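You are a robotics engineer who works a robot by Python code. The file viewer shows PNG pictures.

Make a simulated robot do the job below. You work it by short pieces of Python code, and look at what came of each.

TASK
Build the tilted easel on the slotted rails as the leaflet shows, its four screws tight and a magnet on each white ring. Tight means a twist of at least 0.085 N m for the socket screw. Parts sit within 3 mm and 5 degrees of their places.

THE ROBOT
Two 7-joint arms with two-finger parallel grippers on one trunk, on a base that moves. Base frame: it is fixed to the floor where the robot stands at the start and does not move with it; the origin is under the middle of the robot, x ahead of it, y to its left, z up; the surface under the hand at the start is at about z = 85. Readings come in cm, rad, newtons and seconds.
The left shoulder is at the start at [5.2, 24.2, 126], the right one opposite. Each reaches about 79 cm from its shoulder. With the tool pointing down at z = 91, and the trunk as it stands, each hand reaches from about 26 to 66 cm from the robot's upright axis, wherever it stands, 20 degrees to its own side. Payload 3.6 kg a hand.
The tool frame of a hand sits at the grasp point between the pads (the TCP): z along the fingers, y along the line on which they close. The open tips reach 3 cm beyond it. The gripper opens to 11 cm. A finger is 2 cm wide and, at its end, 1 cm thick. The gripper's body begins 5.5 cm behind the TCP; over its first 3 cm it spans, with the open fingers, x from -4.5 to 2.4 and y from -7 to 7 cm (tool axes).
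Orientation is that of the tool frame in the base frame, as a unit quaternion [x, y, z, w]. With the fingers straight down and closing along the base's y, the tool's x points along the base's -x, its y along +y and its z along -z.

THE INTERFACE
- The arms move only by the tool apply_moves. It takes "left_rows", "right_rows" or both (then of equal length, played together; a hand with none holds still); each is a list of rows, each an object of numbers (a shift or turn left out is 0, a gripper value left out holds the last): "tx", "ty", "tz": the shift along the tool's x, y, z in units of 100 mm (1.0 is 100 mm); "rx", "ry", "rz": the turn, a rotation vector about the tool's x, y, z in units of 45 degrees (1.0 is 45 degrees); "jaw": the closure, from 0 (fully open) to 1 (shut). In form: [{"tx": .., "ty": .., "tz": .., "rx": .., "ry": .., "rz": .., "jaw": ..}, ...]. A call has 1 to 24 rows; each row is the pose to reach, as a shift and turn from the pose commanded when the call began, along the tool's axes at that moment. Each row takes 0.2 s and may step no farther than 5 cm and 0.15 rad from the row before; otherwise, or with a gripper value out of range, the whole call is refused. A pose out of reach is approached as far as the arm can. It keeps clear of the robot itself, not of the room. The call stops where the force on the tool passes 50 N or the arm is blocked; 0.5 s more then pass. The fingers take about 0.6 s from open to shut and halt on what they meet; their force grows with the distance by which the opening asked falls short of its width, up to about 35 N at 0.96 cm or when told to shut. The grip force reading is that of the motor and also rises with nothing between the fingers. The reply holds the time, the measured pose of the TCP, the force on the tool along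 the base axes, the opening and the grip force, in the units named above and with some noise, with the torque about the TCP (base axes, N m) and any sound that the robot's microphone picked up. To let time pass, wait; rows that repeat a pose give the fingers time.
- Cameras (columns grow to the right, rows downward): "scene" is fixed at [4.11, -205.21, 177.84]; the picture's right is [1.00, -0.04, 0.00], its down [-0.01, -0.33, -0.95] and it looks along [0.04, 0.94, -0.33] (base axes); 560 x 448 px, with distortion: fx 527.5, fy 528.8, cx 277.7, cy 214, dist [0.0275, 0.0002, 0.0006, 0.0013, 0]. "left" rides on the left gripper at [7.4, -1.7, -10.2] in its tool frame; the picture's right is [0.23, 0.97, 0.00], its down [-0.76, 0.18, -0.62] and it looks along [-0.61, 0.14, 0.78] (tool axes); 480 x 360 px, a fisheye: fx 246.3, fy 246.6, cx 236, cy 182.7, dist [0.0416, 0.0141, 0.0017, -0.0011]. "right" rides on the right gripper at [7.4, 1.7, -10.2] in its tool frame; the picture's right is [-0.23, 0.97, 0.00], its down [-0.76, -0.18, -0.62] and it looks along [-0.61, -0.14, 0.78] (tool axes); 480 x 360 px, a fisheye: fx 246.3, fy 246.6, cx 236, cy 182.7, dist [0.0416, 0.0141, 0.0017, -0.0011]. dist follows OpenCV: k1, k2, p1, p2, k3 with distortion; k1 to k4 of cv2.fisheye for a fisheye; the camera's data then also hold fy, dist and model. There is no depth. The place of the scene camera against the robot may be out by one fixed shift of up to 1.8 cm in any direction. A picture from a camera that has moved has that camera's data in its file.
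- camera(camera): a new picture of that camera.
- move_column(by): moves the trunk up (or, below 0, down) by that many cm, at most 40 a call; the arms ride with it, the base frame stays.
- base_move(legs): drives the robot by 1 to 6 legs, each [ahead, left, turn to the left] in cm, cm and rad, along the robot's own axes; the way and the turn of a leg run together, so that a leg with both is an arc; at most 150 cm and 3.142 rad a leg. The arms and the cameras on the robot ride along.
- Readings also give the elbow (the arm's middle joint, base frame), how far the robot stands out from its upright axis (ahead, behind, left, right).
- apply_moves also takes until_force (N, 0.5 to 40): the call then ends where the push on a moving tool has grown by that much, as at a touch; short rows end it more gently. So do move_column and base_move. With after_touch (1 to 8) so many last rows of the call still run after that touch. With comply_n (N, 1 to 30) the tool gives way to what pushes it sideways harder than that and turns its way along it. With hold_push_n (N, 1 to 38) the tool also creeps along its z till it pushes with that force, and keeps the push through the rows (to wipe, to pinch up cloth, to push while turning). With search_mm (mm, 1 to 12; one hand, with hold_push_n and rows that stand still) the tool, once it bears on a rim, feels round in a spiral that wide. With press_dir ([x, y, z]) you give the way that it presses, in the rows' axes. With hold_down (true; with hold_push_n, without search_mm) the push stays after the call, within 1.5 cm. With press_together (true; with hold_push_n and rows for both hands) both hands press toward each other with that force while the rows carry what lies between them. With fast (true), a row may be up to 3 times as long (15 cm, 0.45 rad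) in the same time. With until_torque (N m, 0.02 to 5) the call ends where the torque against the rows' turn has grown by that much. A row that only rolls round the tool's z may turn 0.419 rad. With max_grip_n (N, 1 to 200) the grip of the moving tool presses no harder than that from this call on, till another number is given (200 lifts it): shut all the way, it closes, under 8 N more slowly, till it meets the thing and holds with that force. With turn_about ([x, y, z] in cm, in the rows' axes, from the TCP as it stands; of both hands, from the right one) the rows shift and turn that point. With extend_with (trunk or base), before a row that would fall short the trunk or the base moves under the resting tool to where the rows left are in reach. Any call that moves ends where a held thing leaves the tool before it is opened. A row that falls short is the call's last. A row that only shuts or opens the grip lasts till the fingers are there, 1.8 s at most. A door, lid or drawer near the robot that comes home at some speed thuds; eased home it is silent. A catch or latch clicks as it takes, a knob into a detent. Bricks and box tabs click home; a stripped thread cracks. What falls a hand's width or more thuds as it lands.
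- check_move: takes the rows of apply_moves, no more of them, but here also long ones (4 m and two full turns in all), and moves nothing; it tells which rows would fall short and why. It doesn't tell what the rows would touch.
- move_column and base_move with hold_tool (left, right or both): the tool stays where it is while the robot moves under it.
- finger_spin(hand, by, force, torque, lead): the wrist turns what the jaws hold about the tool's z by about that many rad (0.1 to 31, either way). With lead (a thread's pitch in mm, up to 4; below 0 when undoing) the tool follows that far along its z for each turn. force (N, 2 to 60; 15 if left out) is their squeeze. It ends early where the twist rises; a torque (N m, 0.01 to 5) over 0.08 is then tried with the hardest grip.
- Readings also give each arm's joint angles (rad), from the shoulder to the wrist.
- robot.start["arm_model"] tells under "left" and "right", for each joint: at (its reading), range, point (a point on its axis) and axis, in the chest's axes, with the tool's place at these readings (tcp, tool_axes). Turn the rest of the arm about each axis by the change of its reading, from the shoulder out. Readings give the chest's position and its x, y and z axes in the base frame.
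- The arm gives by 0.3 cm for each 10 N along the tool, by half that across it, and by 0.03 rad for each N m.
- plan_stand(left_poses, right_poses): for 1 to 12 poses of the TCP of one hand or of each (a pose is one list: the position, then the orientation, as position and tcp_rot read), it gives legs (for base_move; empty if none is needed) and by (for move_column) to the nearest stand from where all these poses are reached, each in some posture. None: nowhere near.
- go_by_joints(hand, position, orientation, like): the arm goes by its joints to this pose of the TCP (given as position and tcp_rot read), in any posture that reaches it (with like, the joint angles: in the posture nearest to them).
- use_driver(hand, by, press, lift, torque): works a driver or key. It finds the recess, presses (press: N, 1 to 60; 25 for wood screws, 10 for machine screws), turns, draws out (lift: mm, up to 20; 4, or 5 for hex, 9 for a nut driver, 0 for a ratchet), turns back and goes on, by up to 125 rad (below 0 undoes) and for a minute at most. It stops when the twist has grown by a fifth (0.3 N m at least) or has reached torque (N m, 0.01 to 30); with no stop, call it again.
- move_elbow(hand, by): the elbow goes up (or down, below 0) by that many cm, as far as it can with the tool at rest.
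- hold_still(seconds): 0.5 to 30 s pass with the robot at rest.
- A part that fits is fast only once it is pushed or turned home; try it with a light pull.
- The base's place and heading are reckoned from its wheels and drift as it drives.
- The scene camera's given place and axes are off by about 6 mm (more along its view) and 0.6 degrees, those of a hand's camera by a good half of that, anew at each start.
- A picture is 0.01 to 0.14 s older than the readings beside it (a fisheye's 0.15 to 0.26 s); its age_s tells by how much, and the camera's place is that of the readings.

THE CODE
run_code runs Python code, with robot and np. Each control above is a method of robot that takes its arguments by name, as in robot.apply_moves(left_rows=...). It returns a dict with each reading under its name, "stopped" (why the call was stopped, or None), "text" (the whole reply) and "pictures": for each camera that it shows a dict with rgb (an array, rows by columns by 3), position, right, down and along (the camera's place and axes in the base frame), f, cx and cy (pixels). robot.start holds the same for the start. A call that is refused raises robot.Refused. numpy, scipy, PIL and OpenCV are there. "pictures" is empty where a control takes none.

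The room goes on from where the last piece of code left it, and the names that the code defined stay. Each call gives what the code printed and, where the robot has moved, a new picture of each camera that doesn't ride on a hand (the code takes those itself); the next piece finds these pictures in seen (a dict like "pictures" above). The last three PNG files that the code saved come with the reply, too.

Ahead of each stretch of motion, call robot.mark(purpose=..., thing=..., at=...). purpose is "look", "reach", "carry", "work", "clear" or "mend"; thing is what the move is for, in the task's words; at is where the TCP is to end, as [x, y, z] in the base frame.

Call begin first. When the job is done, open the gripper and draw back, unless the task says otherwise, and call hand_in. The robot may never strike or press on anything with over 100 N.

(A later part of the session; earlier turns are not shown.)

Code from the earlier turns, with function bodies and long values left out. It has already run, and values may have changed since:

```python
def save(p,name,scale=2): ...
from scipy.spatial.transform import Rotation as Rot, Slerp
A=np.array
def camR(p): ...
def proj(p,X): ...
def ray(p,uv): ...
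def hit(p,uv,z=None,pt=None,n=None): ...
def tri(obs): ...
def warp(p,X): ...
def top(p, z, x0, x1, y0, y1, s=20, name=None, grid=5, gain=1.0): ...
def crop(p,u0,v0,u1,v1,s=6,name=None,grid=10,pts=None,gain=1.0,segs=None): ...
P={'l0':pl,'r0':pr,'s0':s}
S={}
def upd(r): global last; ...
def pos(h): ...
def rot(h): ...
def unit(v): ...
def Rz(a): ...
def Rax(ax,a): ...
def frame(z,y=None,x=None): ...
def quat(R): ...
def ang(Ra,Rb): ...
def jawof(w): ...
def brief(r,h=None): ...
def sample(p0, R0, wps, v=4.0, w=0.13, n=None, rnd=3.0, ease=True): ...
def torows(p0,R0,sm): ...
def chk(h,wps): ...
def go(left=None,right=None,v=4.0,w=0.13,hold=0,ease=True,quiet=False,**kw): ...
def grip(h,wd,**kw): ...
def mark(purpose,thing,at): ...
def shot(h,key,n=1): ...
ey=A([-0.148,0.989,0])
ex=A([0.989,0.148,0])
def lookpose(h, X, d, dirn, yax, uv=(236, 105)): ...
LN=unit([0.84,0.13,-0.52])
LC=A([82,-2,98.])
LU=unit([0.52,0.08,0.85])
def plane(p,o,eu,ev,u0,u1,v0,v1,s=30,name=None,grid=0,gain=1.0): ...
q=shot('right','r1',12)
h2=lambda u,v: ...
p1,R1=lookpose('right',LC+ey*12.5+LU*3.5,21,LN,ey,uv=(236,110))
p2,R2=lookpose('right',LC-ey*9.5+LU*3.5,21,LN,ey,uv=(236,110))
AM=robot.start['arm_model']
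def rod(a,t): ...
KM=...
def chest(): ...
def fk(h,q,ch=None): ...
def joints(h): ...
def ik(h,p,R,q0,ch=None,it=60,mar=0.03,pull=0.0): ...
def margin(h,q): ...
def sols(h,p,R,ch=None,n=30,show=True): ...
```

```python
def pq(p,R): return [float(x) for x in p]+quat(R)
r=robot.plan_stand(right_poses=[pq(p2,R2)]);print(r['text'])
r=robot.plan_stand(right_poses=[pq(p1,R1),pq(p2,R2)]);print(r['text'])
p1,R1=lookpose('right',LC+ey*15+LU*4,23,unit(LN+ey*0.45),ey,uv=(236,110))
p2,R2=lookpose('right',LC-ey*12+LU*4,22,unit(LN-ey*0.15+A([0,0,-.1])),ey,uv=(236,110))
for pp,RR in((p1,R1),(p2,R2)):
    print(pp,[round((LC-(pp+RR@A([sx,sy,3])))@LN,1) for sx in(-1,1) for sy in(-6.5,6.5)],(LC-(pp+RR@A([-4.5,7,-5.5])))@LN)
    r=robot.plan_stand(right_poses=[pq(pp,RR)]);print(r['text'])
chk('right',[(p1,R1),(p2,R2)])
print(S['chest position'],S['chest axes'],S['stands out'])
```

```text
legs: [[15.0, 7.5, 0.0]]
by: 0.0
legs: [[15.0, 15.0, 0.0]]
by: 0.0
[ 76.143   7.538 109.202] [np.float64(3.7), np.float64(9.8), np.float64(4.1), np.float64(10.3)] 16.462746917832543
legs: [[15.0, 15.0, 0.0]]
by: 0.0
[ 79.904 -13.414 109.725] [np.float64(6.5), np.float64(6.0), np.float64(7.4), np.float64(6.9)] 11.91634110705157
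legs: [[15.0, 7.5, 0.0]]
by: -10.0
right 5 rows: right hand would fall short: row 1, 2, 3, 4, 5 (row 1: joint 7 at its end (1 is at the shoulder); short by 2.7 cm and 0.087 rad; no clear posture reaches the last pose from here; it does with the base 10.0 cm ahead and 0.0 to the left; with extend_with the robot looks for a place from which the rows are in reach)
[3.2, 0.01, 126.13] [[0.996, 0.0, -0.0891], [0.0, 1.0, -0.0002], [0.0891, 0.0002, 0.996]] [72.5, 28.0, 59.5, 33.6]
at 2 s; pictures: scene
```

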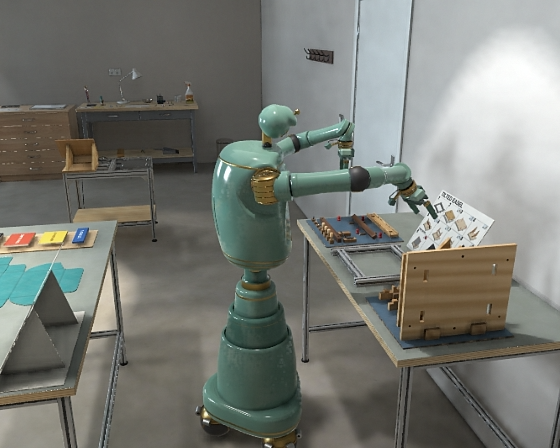

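```python
mark('look','leaflet',[77,6.5,110.5])
r=upd(robot.base_move(legs=[[9,0,0.15]]));brief(r);print(S['robot x, y, heading'],S['chest position'])
q=shot('right','r2',8);shot('left','l2',4)
plane(q,LC,-ey,LU,-25,2,-7,16,50,'r.png');save(P['l2'],'l.png')
```

```text
t=4.0 stop=None
 l p=[ 44.87  45.3  117.06] z=[-0.002 -0.    -1.   ] y=[-0.15   0.989  0.   ] F=[0.5 0.3 0.7] T=[-0.01  0.03  0.01] w=11.00 g=0.1 q=[ 1.63  1.22 -1.2   1.84  2.6  -2.44  1.58]
 r p=[ 76.86   6.55 110.44] z=[ 0.57   0.178 -0.802] y=[-0.462  0.877 -0.134] F=[0.1 0.2 0.2] T=[ 0.02 -0.02  0.03] w=10.99 g=0.1 q=[ 1.79  0.16 -1.84  1.07 -2.14  1.14 -2.76] 
[8.98, 1.05, 0.152] [12.33, 1.21, 126.11]
at 4 s; pictures: scene, r.png, l.png
```

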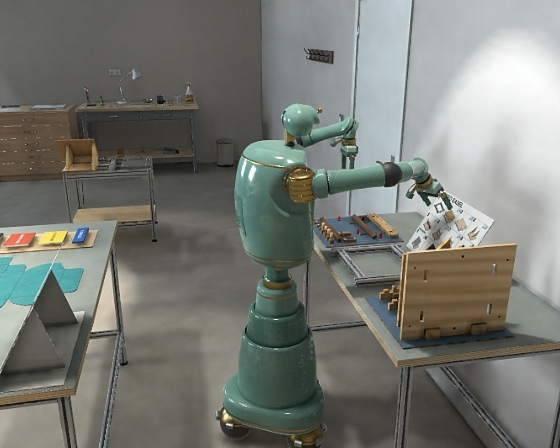

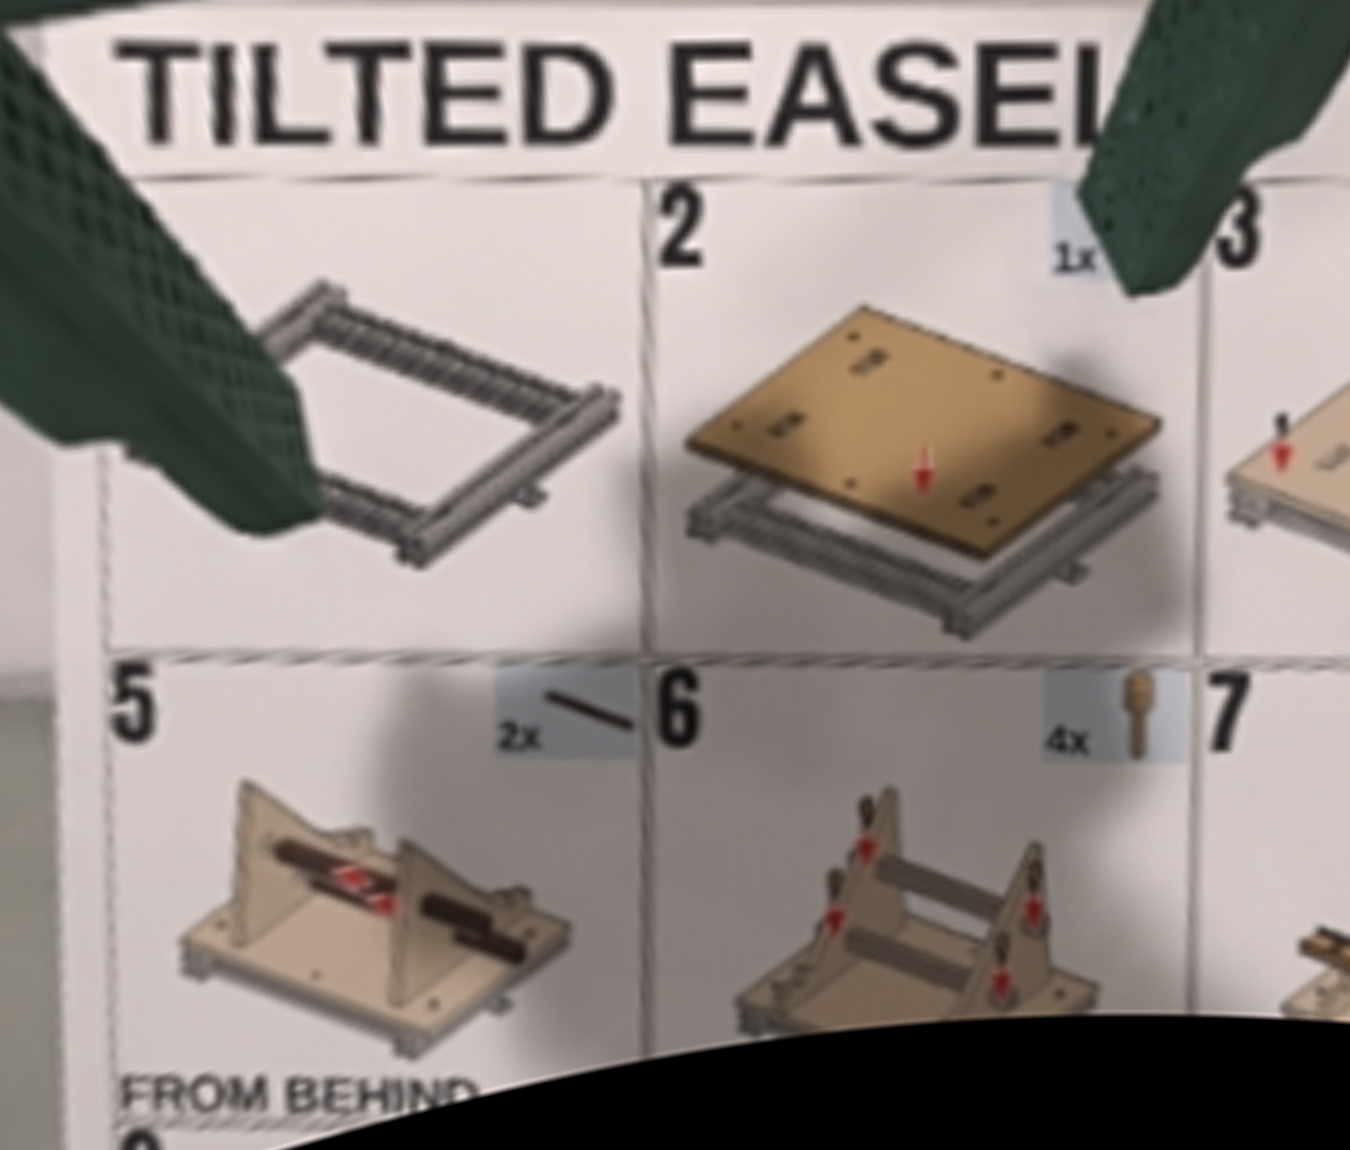

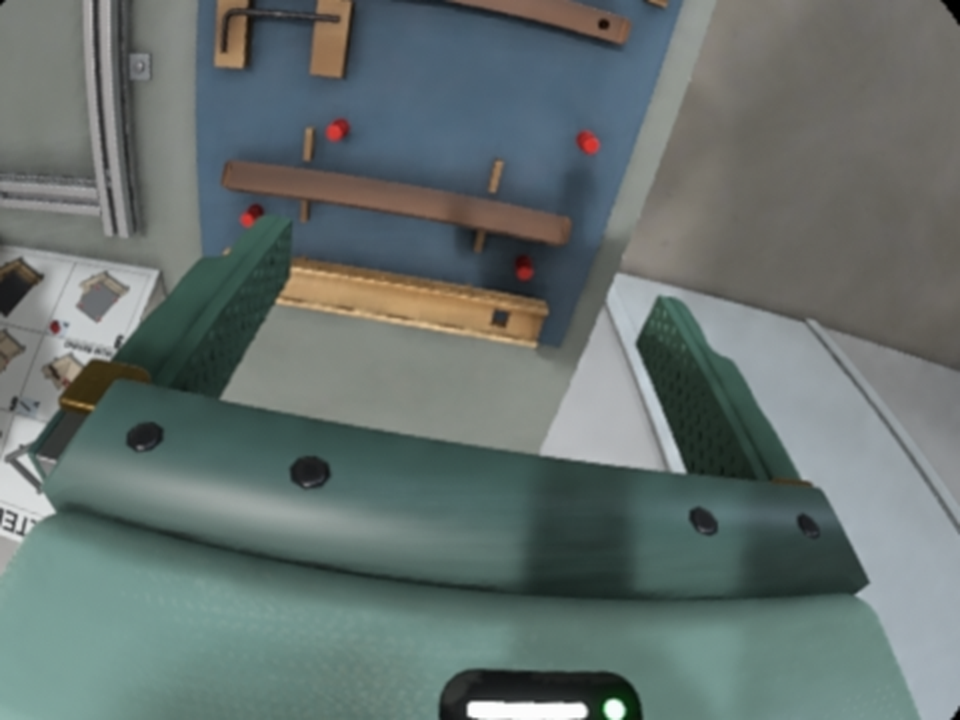

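```python
p2,R2=lookpose('right',LC-ey*11+LU*3.2,21,unit(LN-ey*0.05+A([0,0,-.05])),ey,uv=(236,110))
print(p2,[round((LC-(p2+R2@A([sx,sy,3])))@LN,1) for sx in(-1,1) for sy in(-6.5,6.5)])
c=chk('right',[(p2,R2)])
if 'every row' in c['text']:
    mark('look','leaflet',p2);go(right=[(p2,R2)])
    q=shot('right','r3',8);plane(q,LC,-ey,LU,-3,22,-7,14,55,'r.png')
```

```text
[ 79.938 -13.352 108.28 ] [np.float64(5.2), np.float64(5.7), np.float64(6.0), np.float64(6.5)]
right 3 rows: every row is in reach
t=6.2 stop=None
 r p=[ 79.98 -13.44 108.41] z=[ 0.567  0.047 -0.822] y=[-0.294  0.944 -0.149] F=[-0.6 -0.4 -0.3] T=[ 0.01 -0.02  0.01] w=10.99 g=0.1 q=[ 1.81  0.56 -1.92  1.26 -2.14  1.1  -2.79] right joints allow a turn about the tool's z of: [6.109, -0.175]
  err right [ 0.042 -0.088  0.13 ] 0.3 deg
at 6 s; pictures: scene, r.png
```

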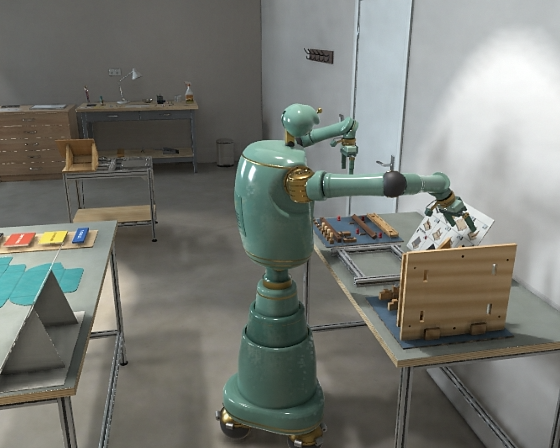

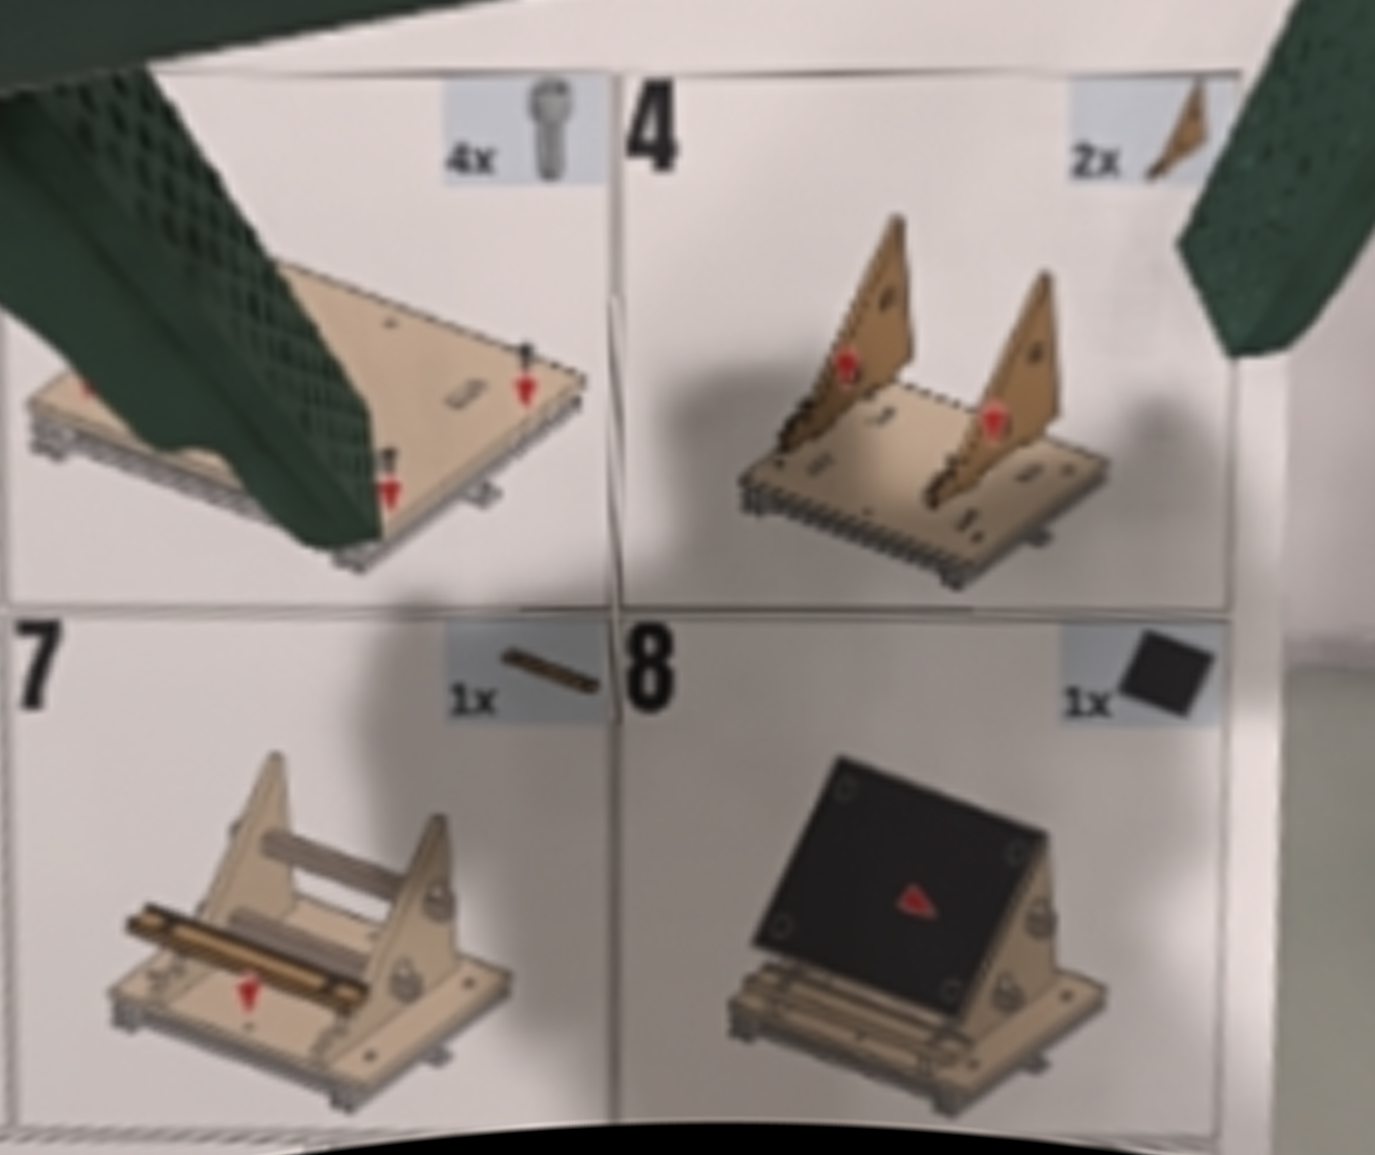

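```python
sc=shot('scene','s1',10)
TH=8.6
def setT(th):
    global TH,ex,ey,ez,RT
    TH=th;RT=Rz(th);ex,ey,ez=RT[:,0],RT[:,1],RT[:,2]
setT(8.6)
def toT(X): return A(X)@RT
def frT(X): return A(X,float)@RT.T
def topT(p,z,x0,x1,y0,y1,s=20,name=None,grid=5,gain=1.0):
    # up=+u, horizontal labels are -v
    return plane(p,[0,0,z],-ey,ex,-y1,-y0,x0,x1,s,name,grid,gain)
crop(sc,360,230,530,360,8,'s.png')
topT(P['r0'],88,30,75,-35,15,26,'r.png')
topT(P['l0'],88,30,75,-5,55,22,'l.png')
```

```text
at 6 s; pictures: s.png, r.png, l.png
```

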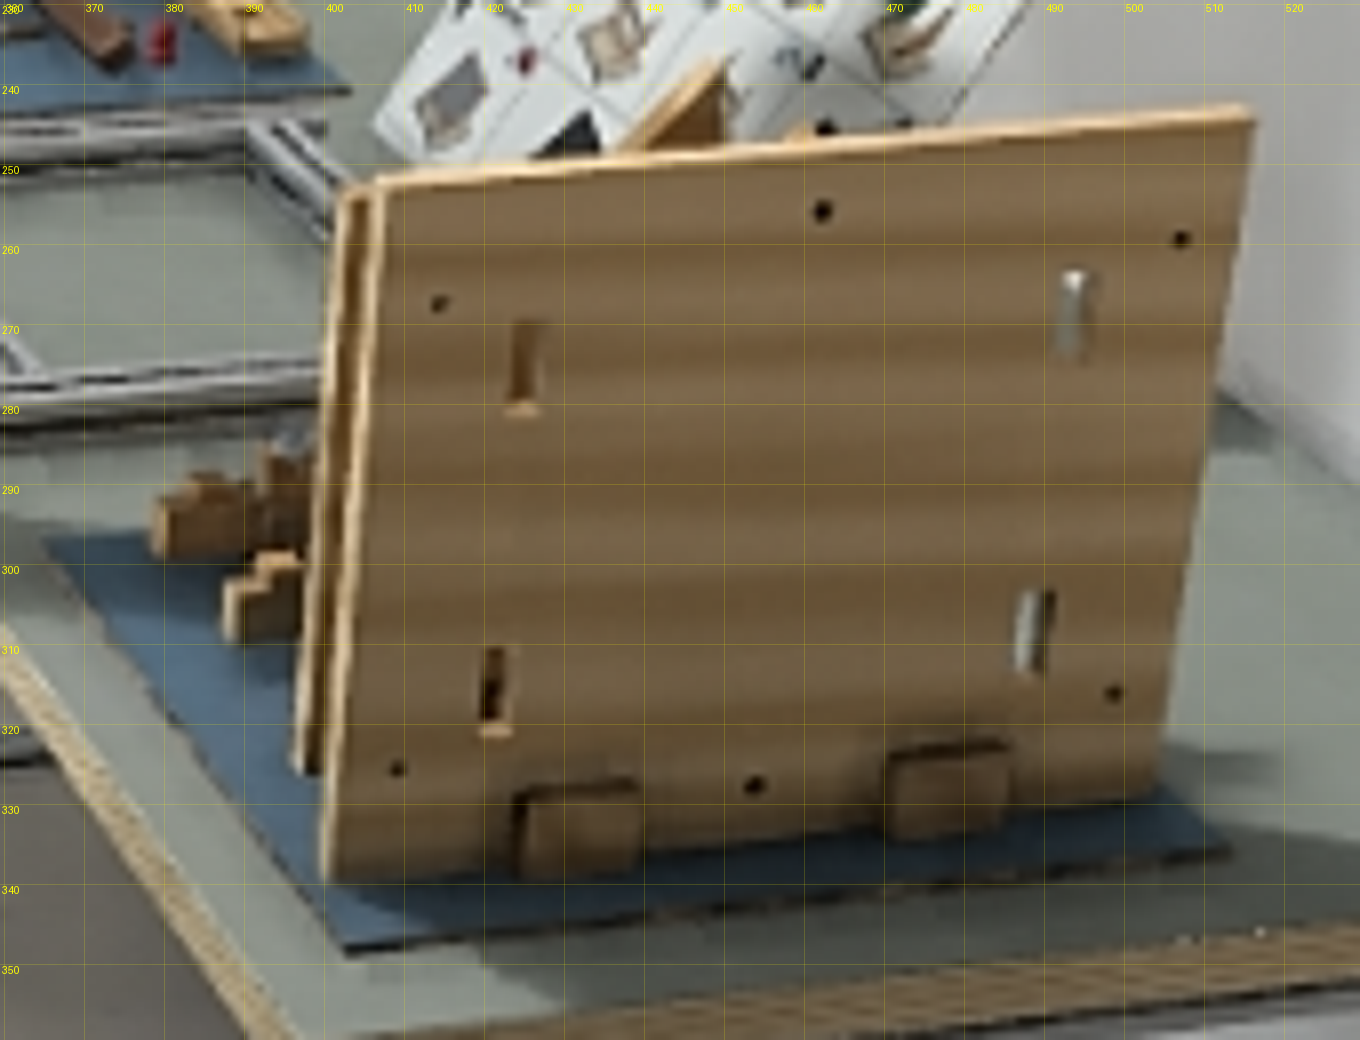

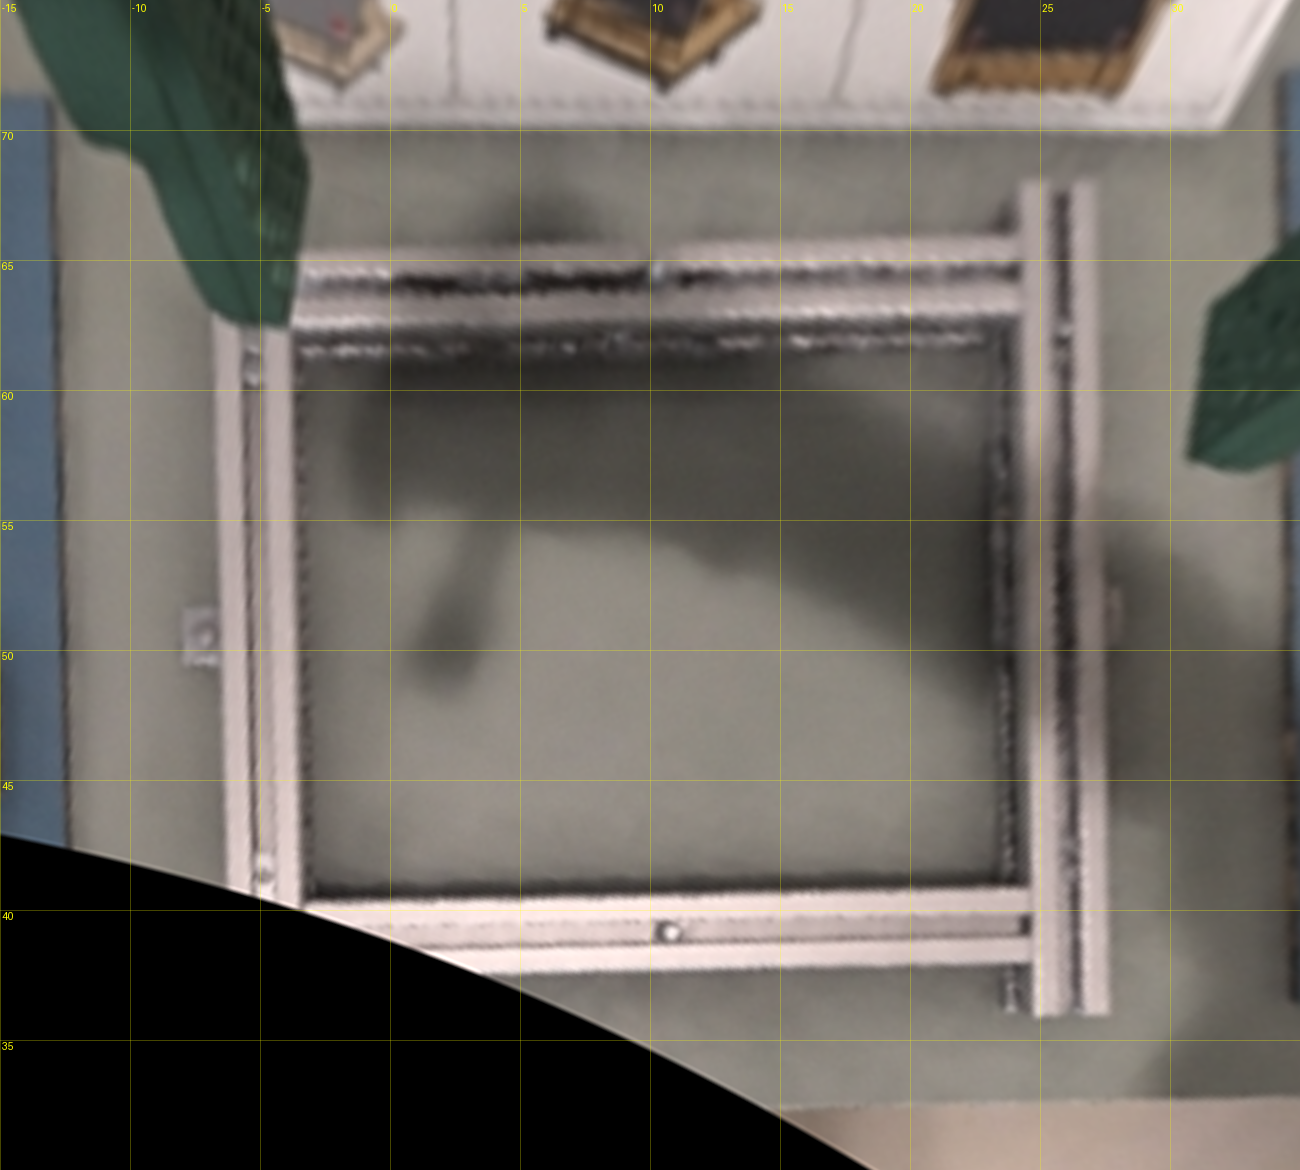

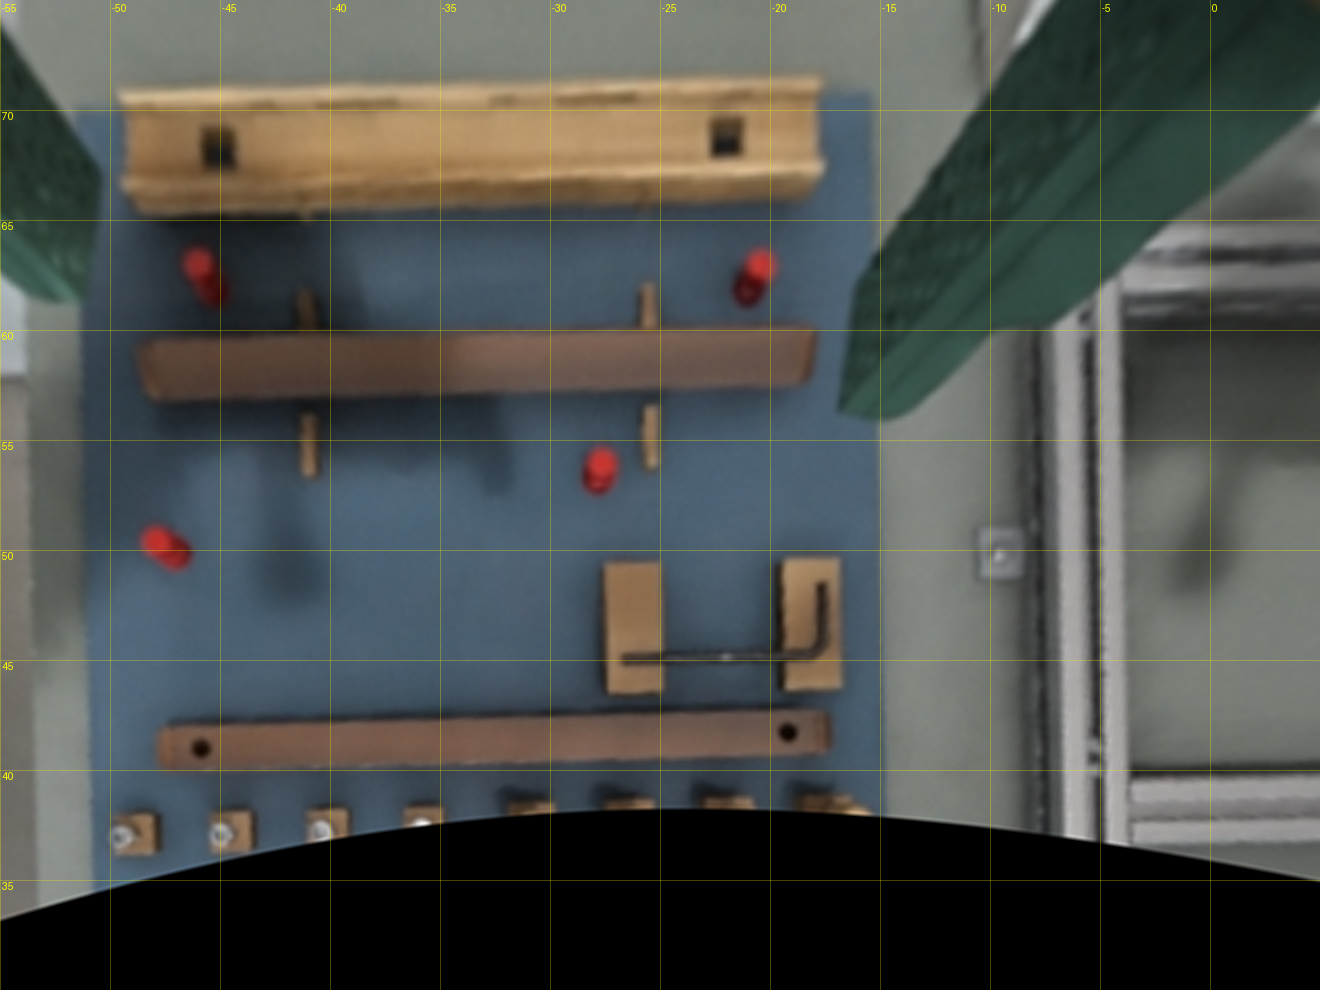

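```python
setT(9.75)
cu=lambda x,y,u0,v0,s:((x+.5)/s-.5+u0,(y+.5)/s-.5+v0)
c8=lambda x,y:cu(x,y,360,230,8)
a=hit(sc,c8(334,883),z=85.3);b=hit(sc,c8(1160,790),z=85.3);print(toT(a),toT(b))
for nm,xy in dict(tl=(386,190),tr=(1253,121),h1=(439,304),h2=(1181,239),h3=(398,769),h4=(1114,693),p1=(822,211),p2=(755,786),s1t=(528,321),s1b=(522,415),s3t=(495,648),s3b=(495,736),s2t=(1077,268),s2b=(1070,358)).items():
    print(nm,toT(hit(sc,c8(*xy),pt=(a+b)/2,n=ey)))
print('mat',toT(hit(sc,c8(45,540),z=85.3)),toT(hit(P['r0'],h2(147,162),z=85.3)))
print('mat2',toT(hit(sc,c8(350,91),z=85.3)),toT(hit(P['r0'],h2(738,294),z=85.3)))
print('blackboard',toT(hit(sc,c8(305,775),z=85.3)))
print('edge',toT(hit(P['r0'],[h2(147,100),h2(20,215)],z=85)))
plane(sc,(a+b)/2*[1,1,0],ex,ez,-20,20,83,118,30,'s.png',grid=5)
topT(P['r0'],85.3,30,95,-85,-30,20,'r.png')
```

```text
[ 38.351 -68.258  85.3  ] [ 74.54  -68.602  85.3  ]
tl [ 37.991 -68.43  115.192]
tr [ 74.178 -68.43  114.918]
h1 [ 40.56  -68.43  110.286]
h2 [ 71.813 -68.43  110.132]
h3 [ 40.583 -68.43   90.267]
h4 [ 71.873 -68.43   90.016]
p1 [ 56.129 -68.43  112.718]
p2 [ 56.225 -68.43   87.598]
s1t [ 44.301 -68.43  109.224]
s1b [ 44.434 -68.43  105.256]
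s3t [ 44.248 -68.43   95.206]
s3b [ 44.611 -68.43   91.258]
s2t [ 67.434 -68.43  109.293]
s2b [ 67.693 -68.43  105.403]
mat [ 37.555 -38.851  85.3  ] [ 35.625 -37.644  85.3  ]
mat2 [75.11   9.768 85.3  ] [73.376 12.723 85.3  ]
blackboard [ 40.644 -60.456  85.3  ]
edge [[ 30.735 -33.963  85.   ]
 [ 30.482 -58.239  85.   ]]
at 6 s; pictures: s.png, r.png
```

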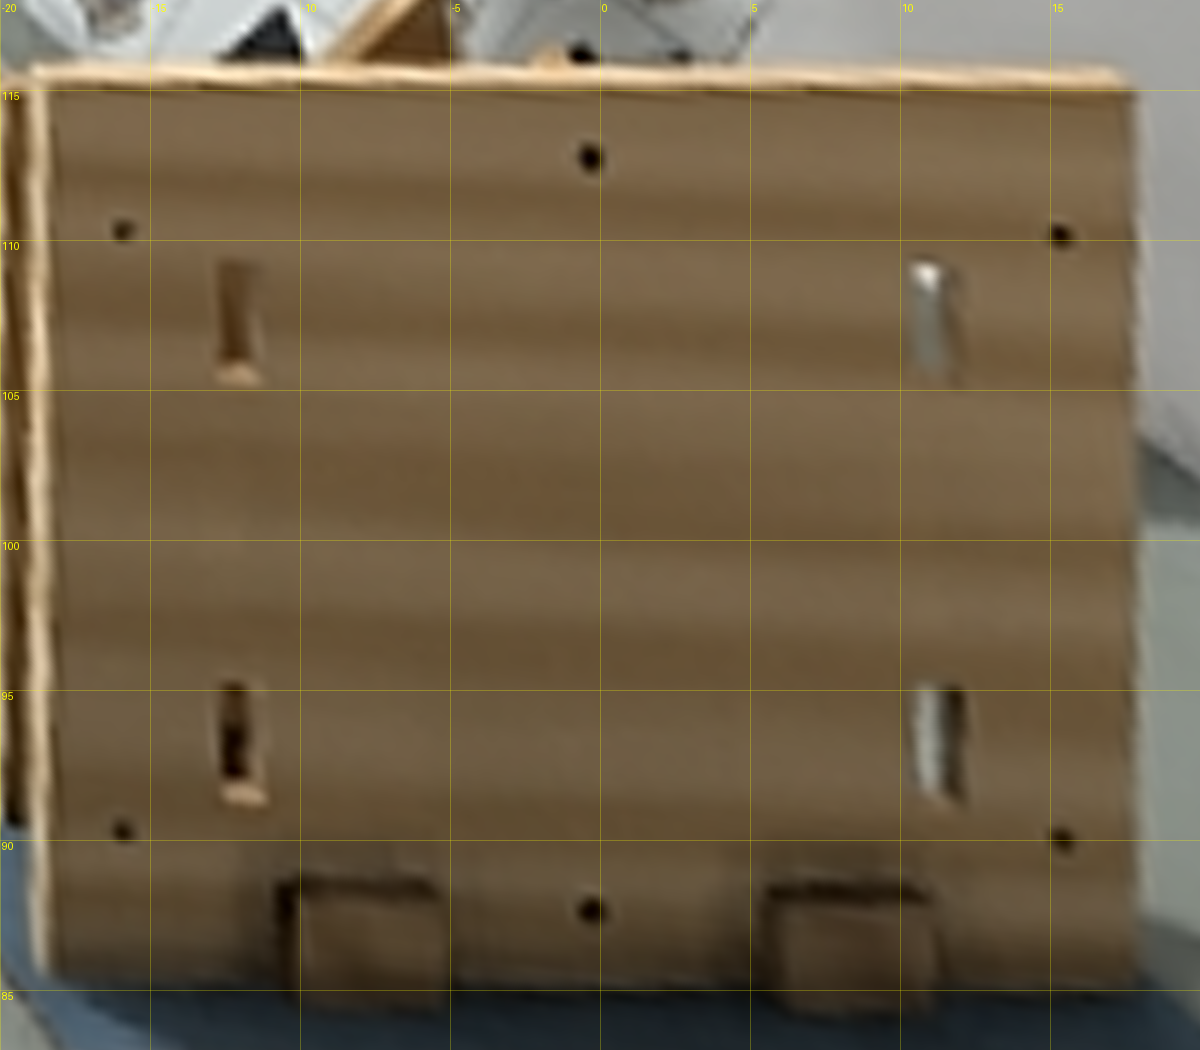

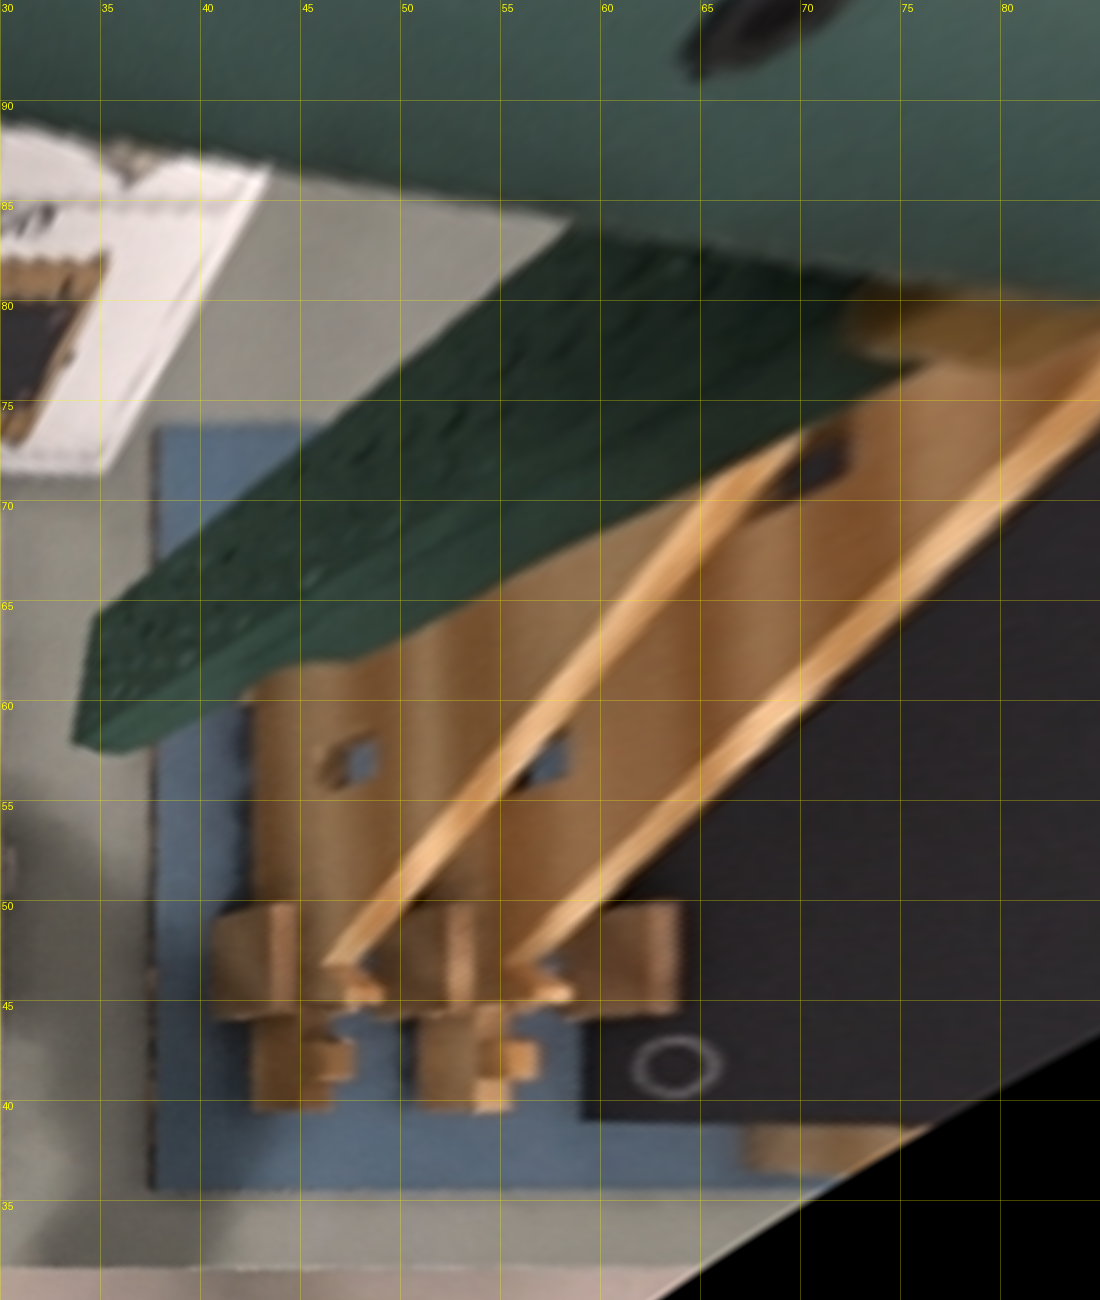

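```python
def baseT():
    x,y,h=S['robot x, y, heading'];t=toT([x,y,0]);return A([t[0],t[1],np.degrees(h)-TH])
def chest_at(u,v,hd):
    x,y,h=S['robot x, y, heading'];c,C=chest();B=Rz(np.degrees(h));B2=Rz(hd+TH)
    return frT([u,v,0])+B2@B.T@(c-[x,y,0]),B2@B.T@C
def FT(z,y=None,x=None): return RT@frame(z,y=y,x=x)
def sim(h,q,p0,R0,wps,ch,show=True):
    out=[]
    for wp in wps:
        worst=0;m=9
        for p,R,_ in sample(p0,R0,[wp],v=4,w=.15,ease=False):
            q,e,ea,pts=ik(h,p,R,q,ch,it=25,pull=0.1);worst=max(worst,e+30*ea);m=min(m,margin(h,q))
        p0,R0=p,R
        if show: print('  ',toT(p0),np.round(q,2),'err %.1f m %.2f'%(worst,m),'elbow',np.round(toT(pts[3])),'wrist',np.round(toT(pts[5])))
    return q,p0,R0
print(baseT())
Rd=FT([0,0,-1],y=[0,1,0])
c1=chest_at(10,-25,0)
q,p0,R0=sim('right',joints('right'),pos('right'),rot('right'),[(frT([54,-42,127]),Rd)],chest())
q,p0,R0=sim('right',q,frT([54,-67,127]),Rd,[(frT([54.4,-67.5,113.7]),Rd),(frT([54.4,-67.5,143]),Rd)],c1)
for sg in(1,-1):
    print('option',sg)
    Rm=FT([0.5,0,-.87],y=[sg,0,0]);Rf=FT([1,0,-.09],y=[0,0,sg])
    q2,p2_,R2_=sim('right',q,p0,R0,[(frT([52,-45,140]),Rm)],c1)
    for b in[(-3,-2,-30),(-10,0,0),(-5,-2,-15)]:
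        print(b);c2=chest_at(*b);pp,RR,_,_=fk('right',q2,c2)
        sim('right',q2,pp,RR,[(frT([38,-10.5,105]),Rf),(frT([38,-10.5,90]),Rf)],c2)
```

```text
[ 9.007 -0.492 -1.041]
   [ 54. -42. 127.] [ 2.79  0.92 -2.54  1.81 -1.63  1.71 -2.97] err 19.5 m 0.03 elbow [ 24. -49. 143.] wrist [ 50. -37. 143.]
   [ 54.4 -67.5 113.7] [ 2.55  1.09 -2.54  1.86 -1.78  1.57 -2.97] err 10.0 m 0.03 elbow [ 27. -76. 137.] wrist [ 53. -64. 131.]
   [ 54.4 -67.5 143. ] [ 2.94  0.77 -2.54  1.62 -1.52  1.83 -2.97] err 22.0 m 0.03 elbow [ 24. -70. 148.] wrist [ 51. -59. 153.]
option 1
   [ 52. -45. 140.] [ 2.52  0.76 -1.6   1.83 -2.    2.11 -1.2 ] err 16.6 m 0.03 elbow [ 31. -69. 145.] wrist [ 43. -45. 156.]
(-3, -2, -30)
   [ 38.  -10.5 105. ] [ 2.23 -0.37 -2.14  1.98 -2.83  1.57  0.33] err 18.2 m 0.03 elbow [ 17. -26. 140.] wrist [ 21.  -7. 118.]
   [ 38.  -10.5  90. ] [ 1.81 -0.37 -2.32  1.66 -2.83  1.36  0.23] err 26.8 m 0.03 elbow [ 20. -29. 128.] wrist [ 27.  -9. 108.]
(-10, 0, 0)
   [ 38.  -10.5 105. ] [ 2.34 -0.37 -2.54  2.16 -2.83  1.77  0.77] err 13.6 m 0.03 elbow [ 19. -12. 142.] wrist [ 18.  -3. 114.]
   [ 38.  -10.5  90. ] [ 1.94 -0.37 -2.54  1.84 -2.83  1.82  0.58] err 23.9 m 0.03 elbow [ 23. -12. 131.] wrist [ 20.   2. 106.]
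(-5, -2, -15)
   [ 38.  -10.5 105. ] [ 2.26 -0.37 -2.3   2.05 -2.83  1.77  0.5 ] err 15.4 m 0.03 elbow [ 21. -21. 140.] wrist [ 21.  -5. 116.]
   [ 38.  -10.5  90. ] [ 1.92 -0.37 -2.54  1.71 -2.83  1.39  0.56] err 23.5 m 0.03 elbow [ 24. -22. 131.] wrist [ 27.  -7. 106.]
option -1
   [ 52. -45. 140.] [ 2.94  0.49 -2.36  2.35 -2.01  1.01 -2.97] err 26.4 m 0.03 elbow [ 25. -62. 153.] wrist [ 38. -40. 140.]
(-3, -2, -30)
   [ 38.  -10.5 105. ] [ 2.24 -0.37 -2.14  1.98 -2.83  1.56 -2.8 ] err 18.2 m 0.03 elbow [ 17. -26. 140.] wrist [ 21.  -8. 118.]
   [ 38.  -10.5  90. ] [ 1.81 -0.37 -2.32  1.66 -2.83  1.36 -2.91] err 26.8 m 0.03 elbow [ 20. -29. 128.] wrist [ 27.  -9. 108.]
(-10, 0, 0)
   [ 38.  -10.5 105. ] [ 2.34 -0.37 -2.54  2.16 -2.83  1.77 -2.37] err 13.6 m 0.03 elbow [ 19. -12. 142.] wrist [ 18.  -3. 114.]
   [ 38.  -10.5  90. ] [ 1.94 -0.37 -2.54  1.84 -2.83  1.82 -2.56] err 23.9 m 0.03 elbow [ 23. -12. 131.] wrist [ 20.   2. 106.]
(-5, -2, -15)
   [ 38.  -10.5 105. ] [ 2.26 -0.37 -2.3   2.05 -2.83  1.77 -2.65] err 15.4 m 0.03 elbow [ 21. -21. 140.] wrist [ 21.  -5. 116.]
   [ 38.  -10.5  90. ] [ 1.92 -0.37 -2.54  1.71 -2.83  1.39 -2.59] err 23.5 m 0.03 elbow [ 24. -22. 131.] wrist [ 27.  -7. 106.]
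at 6 s; pictures: none, as the robot has not moved
```

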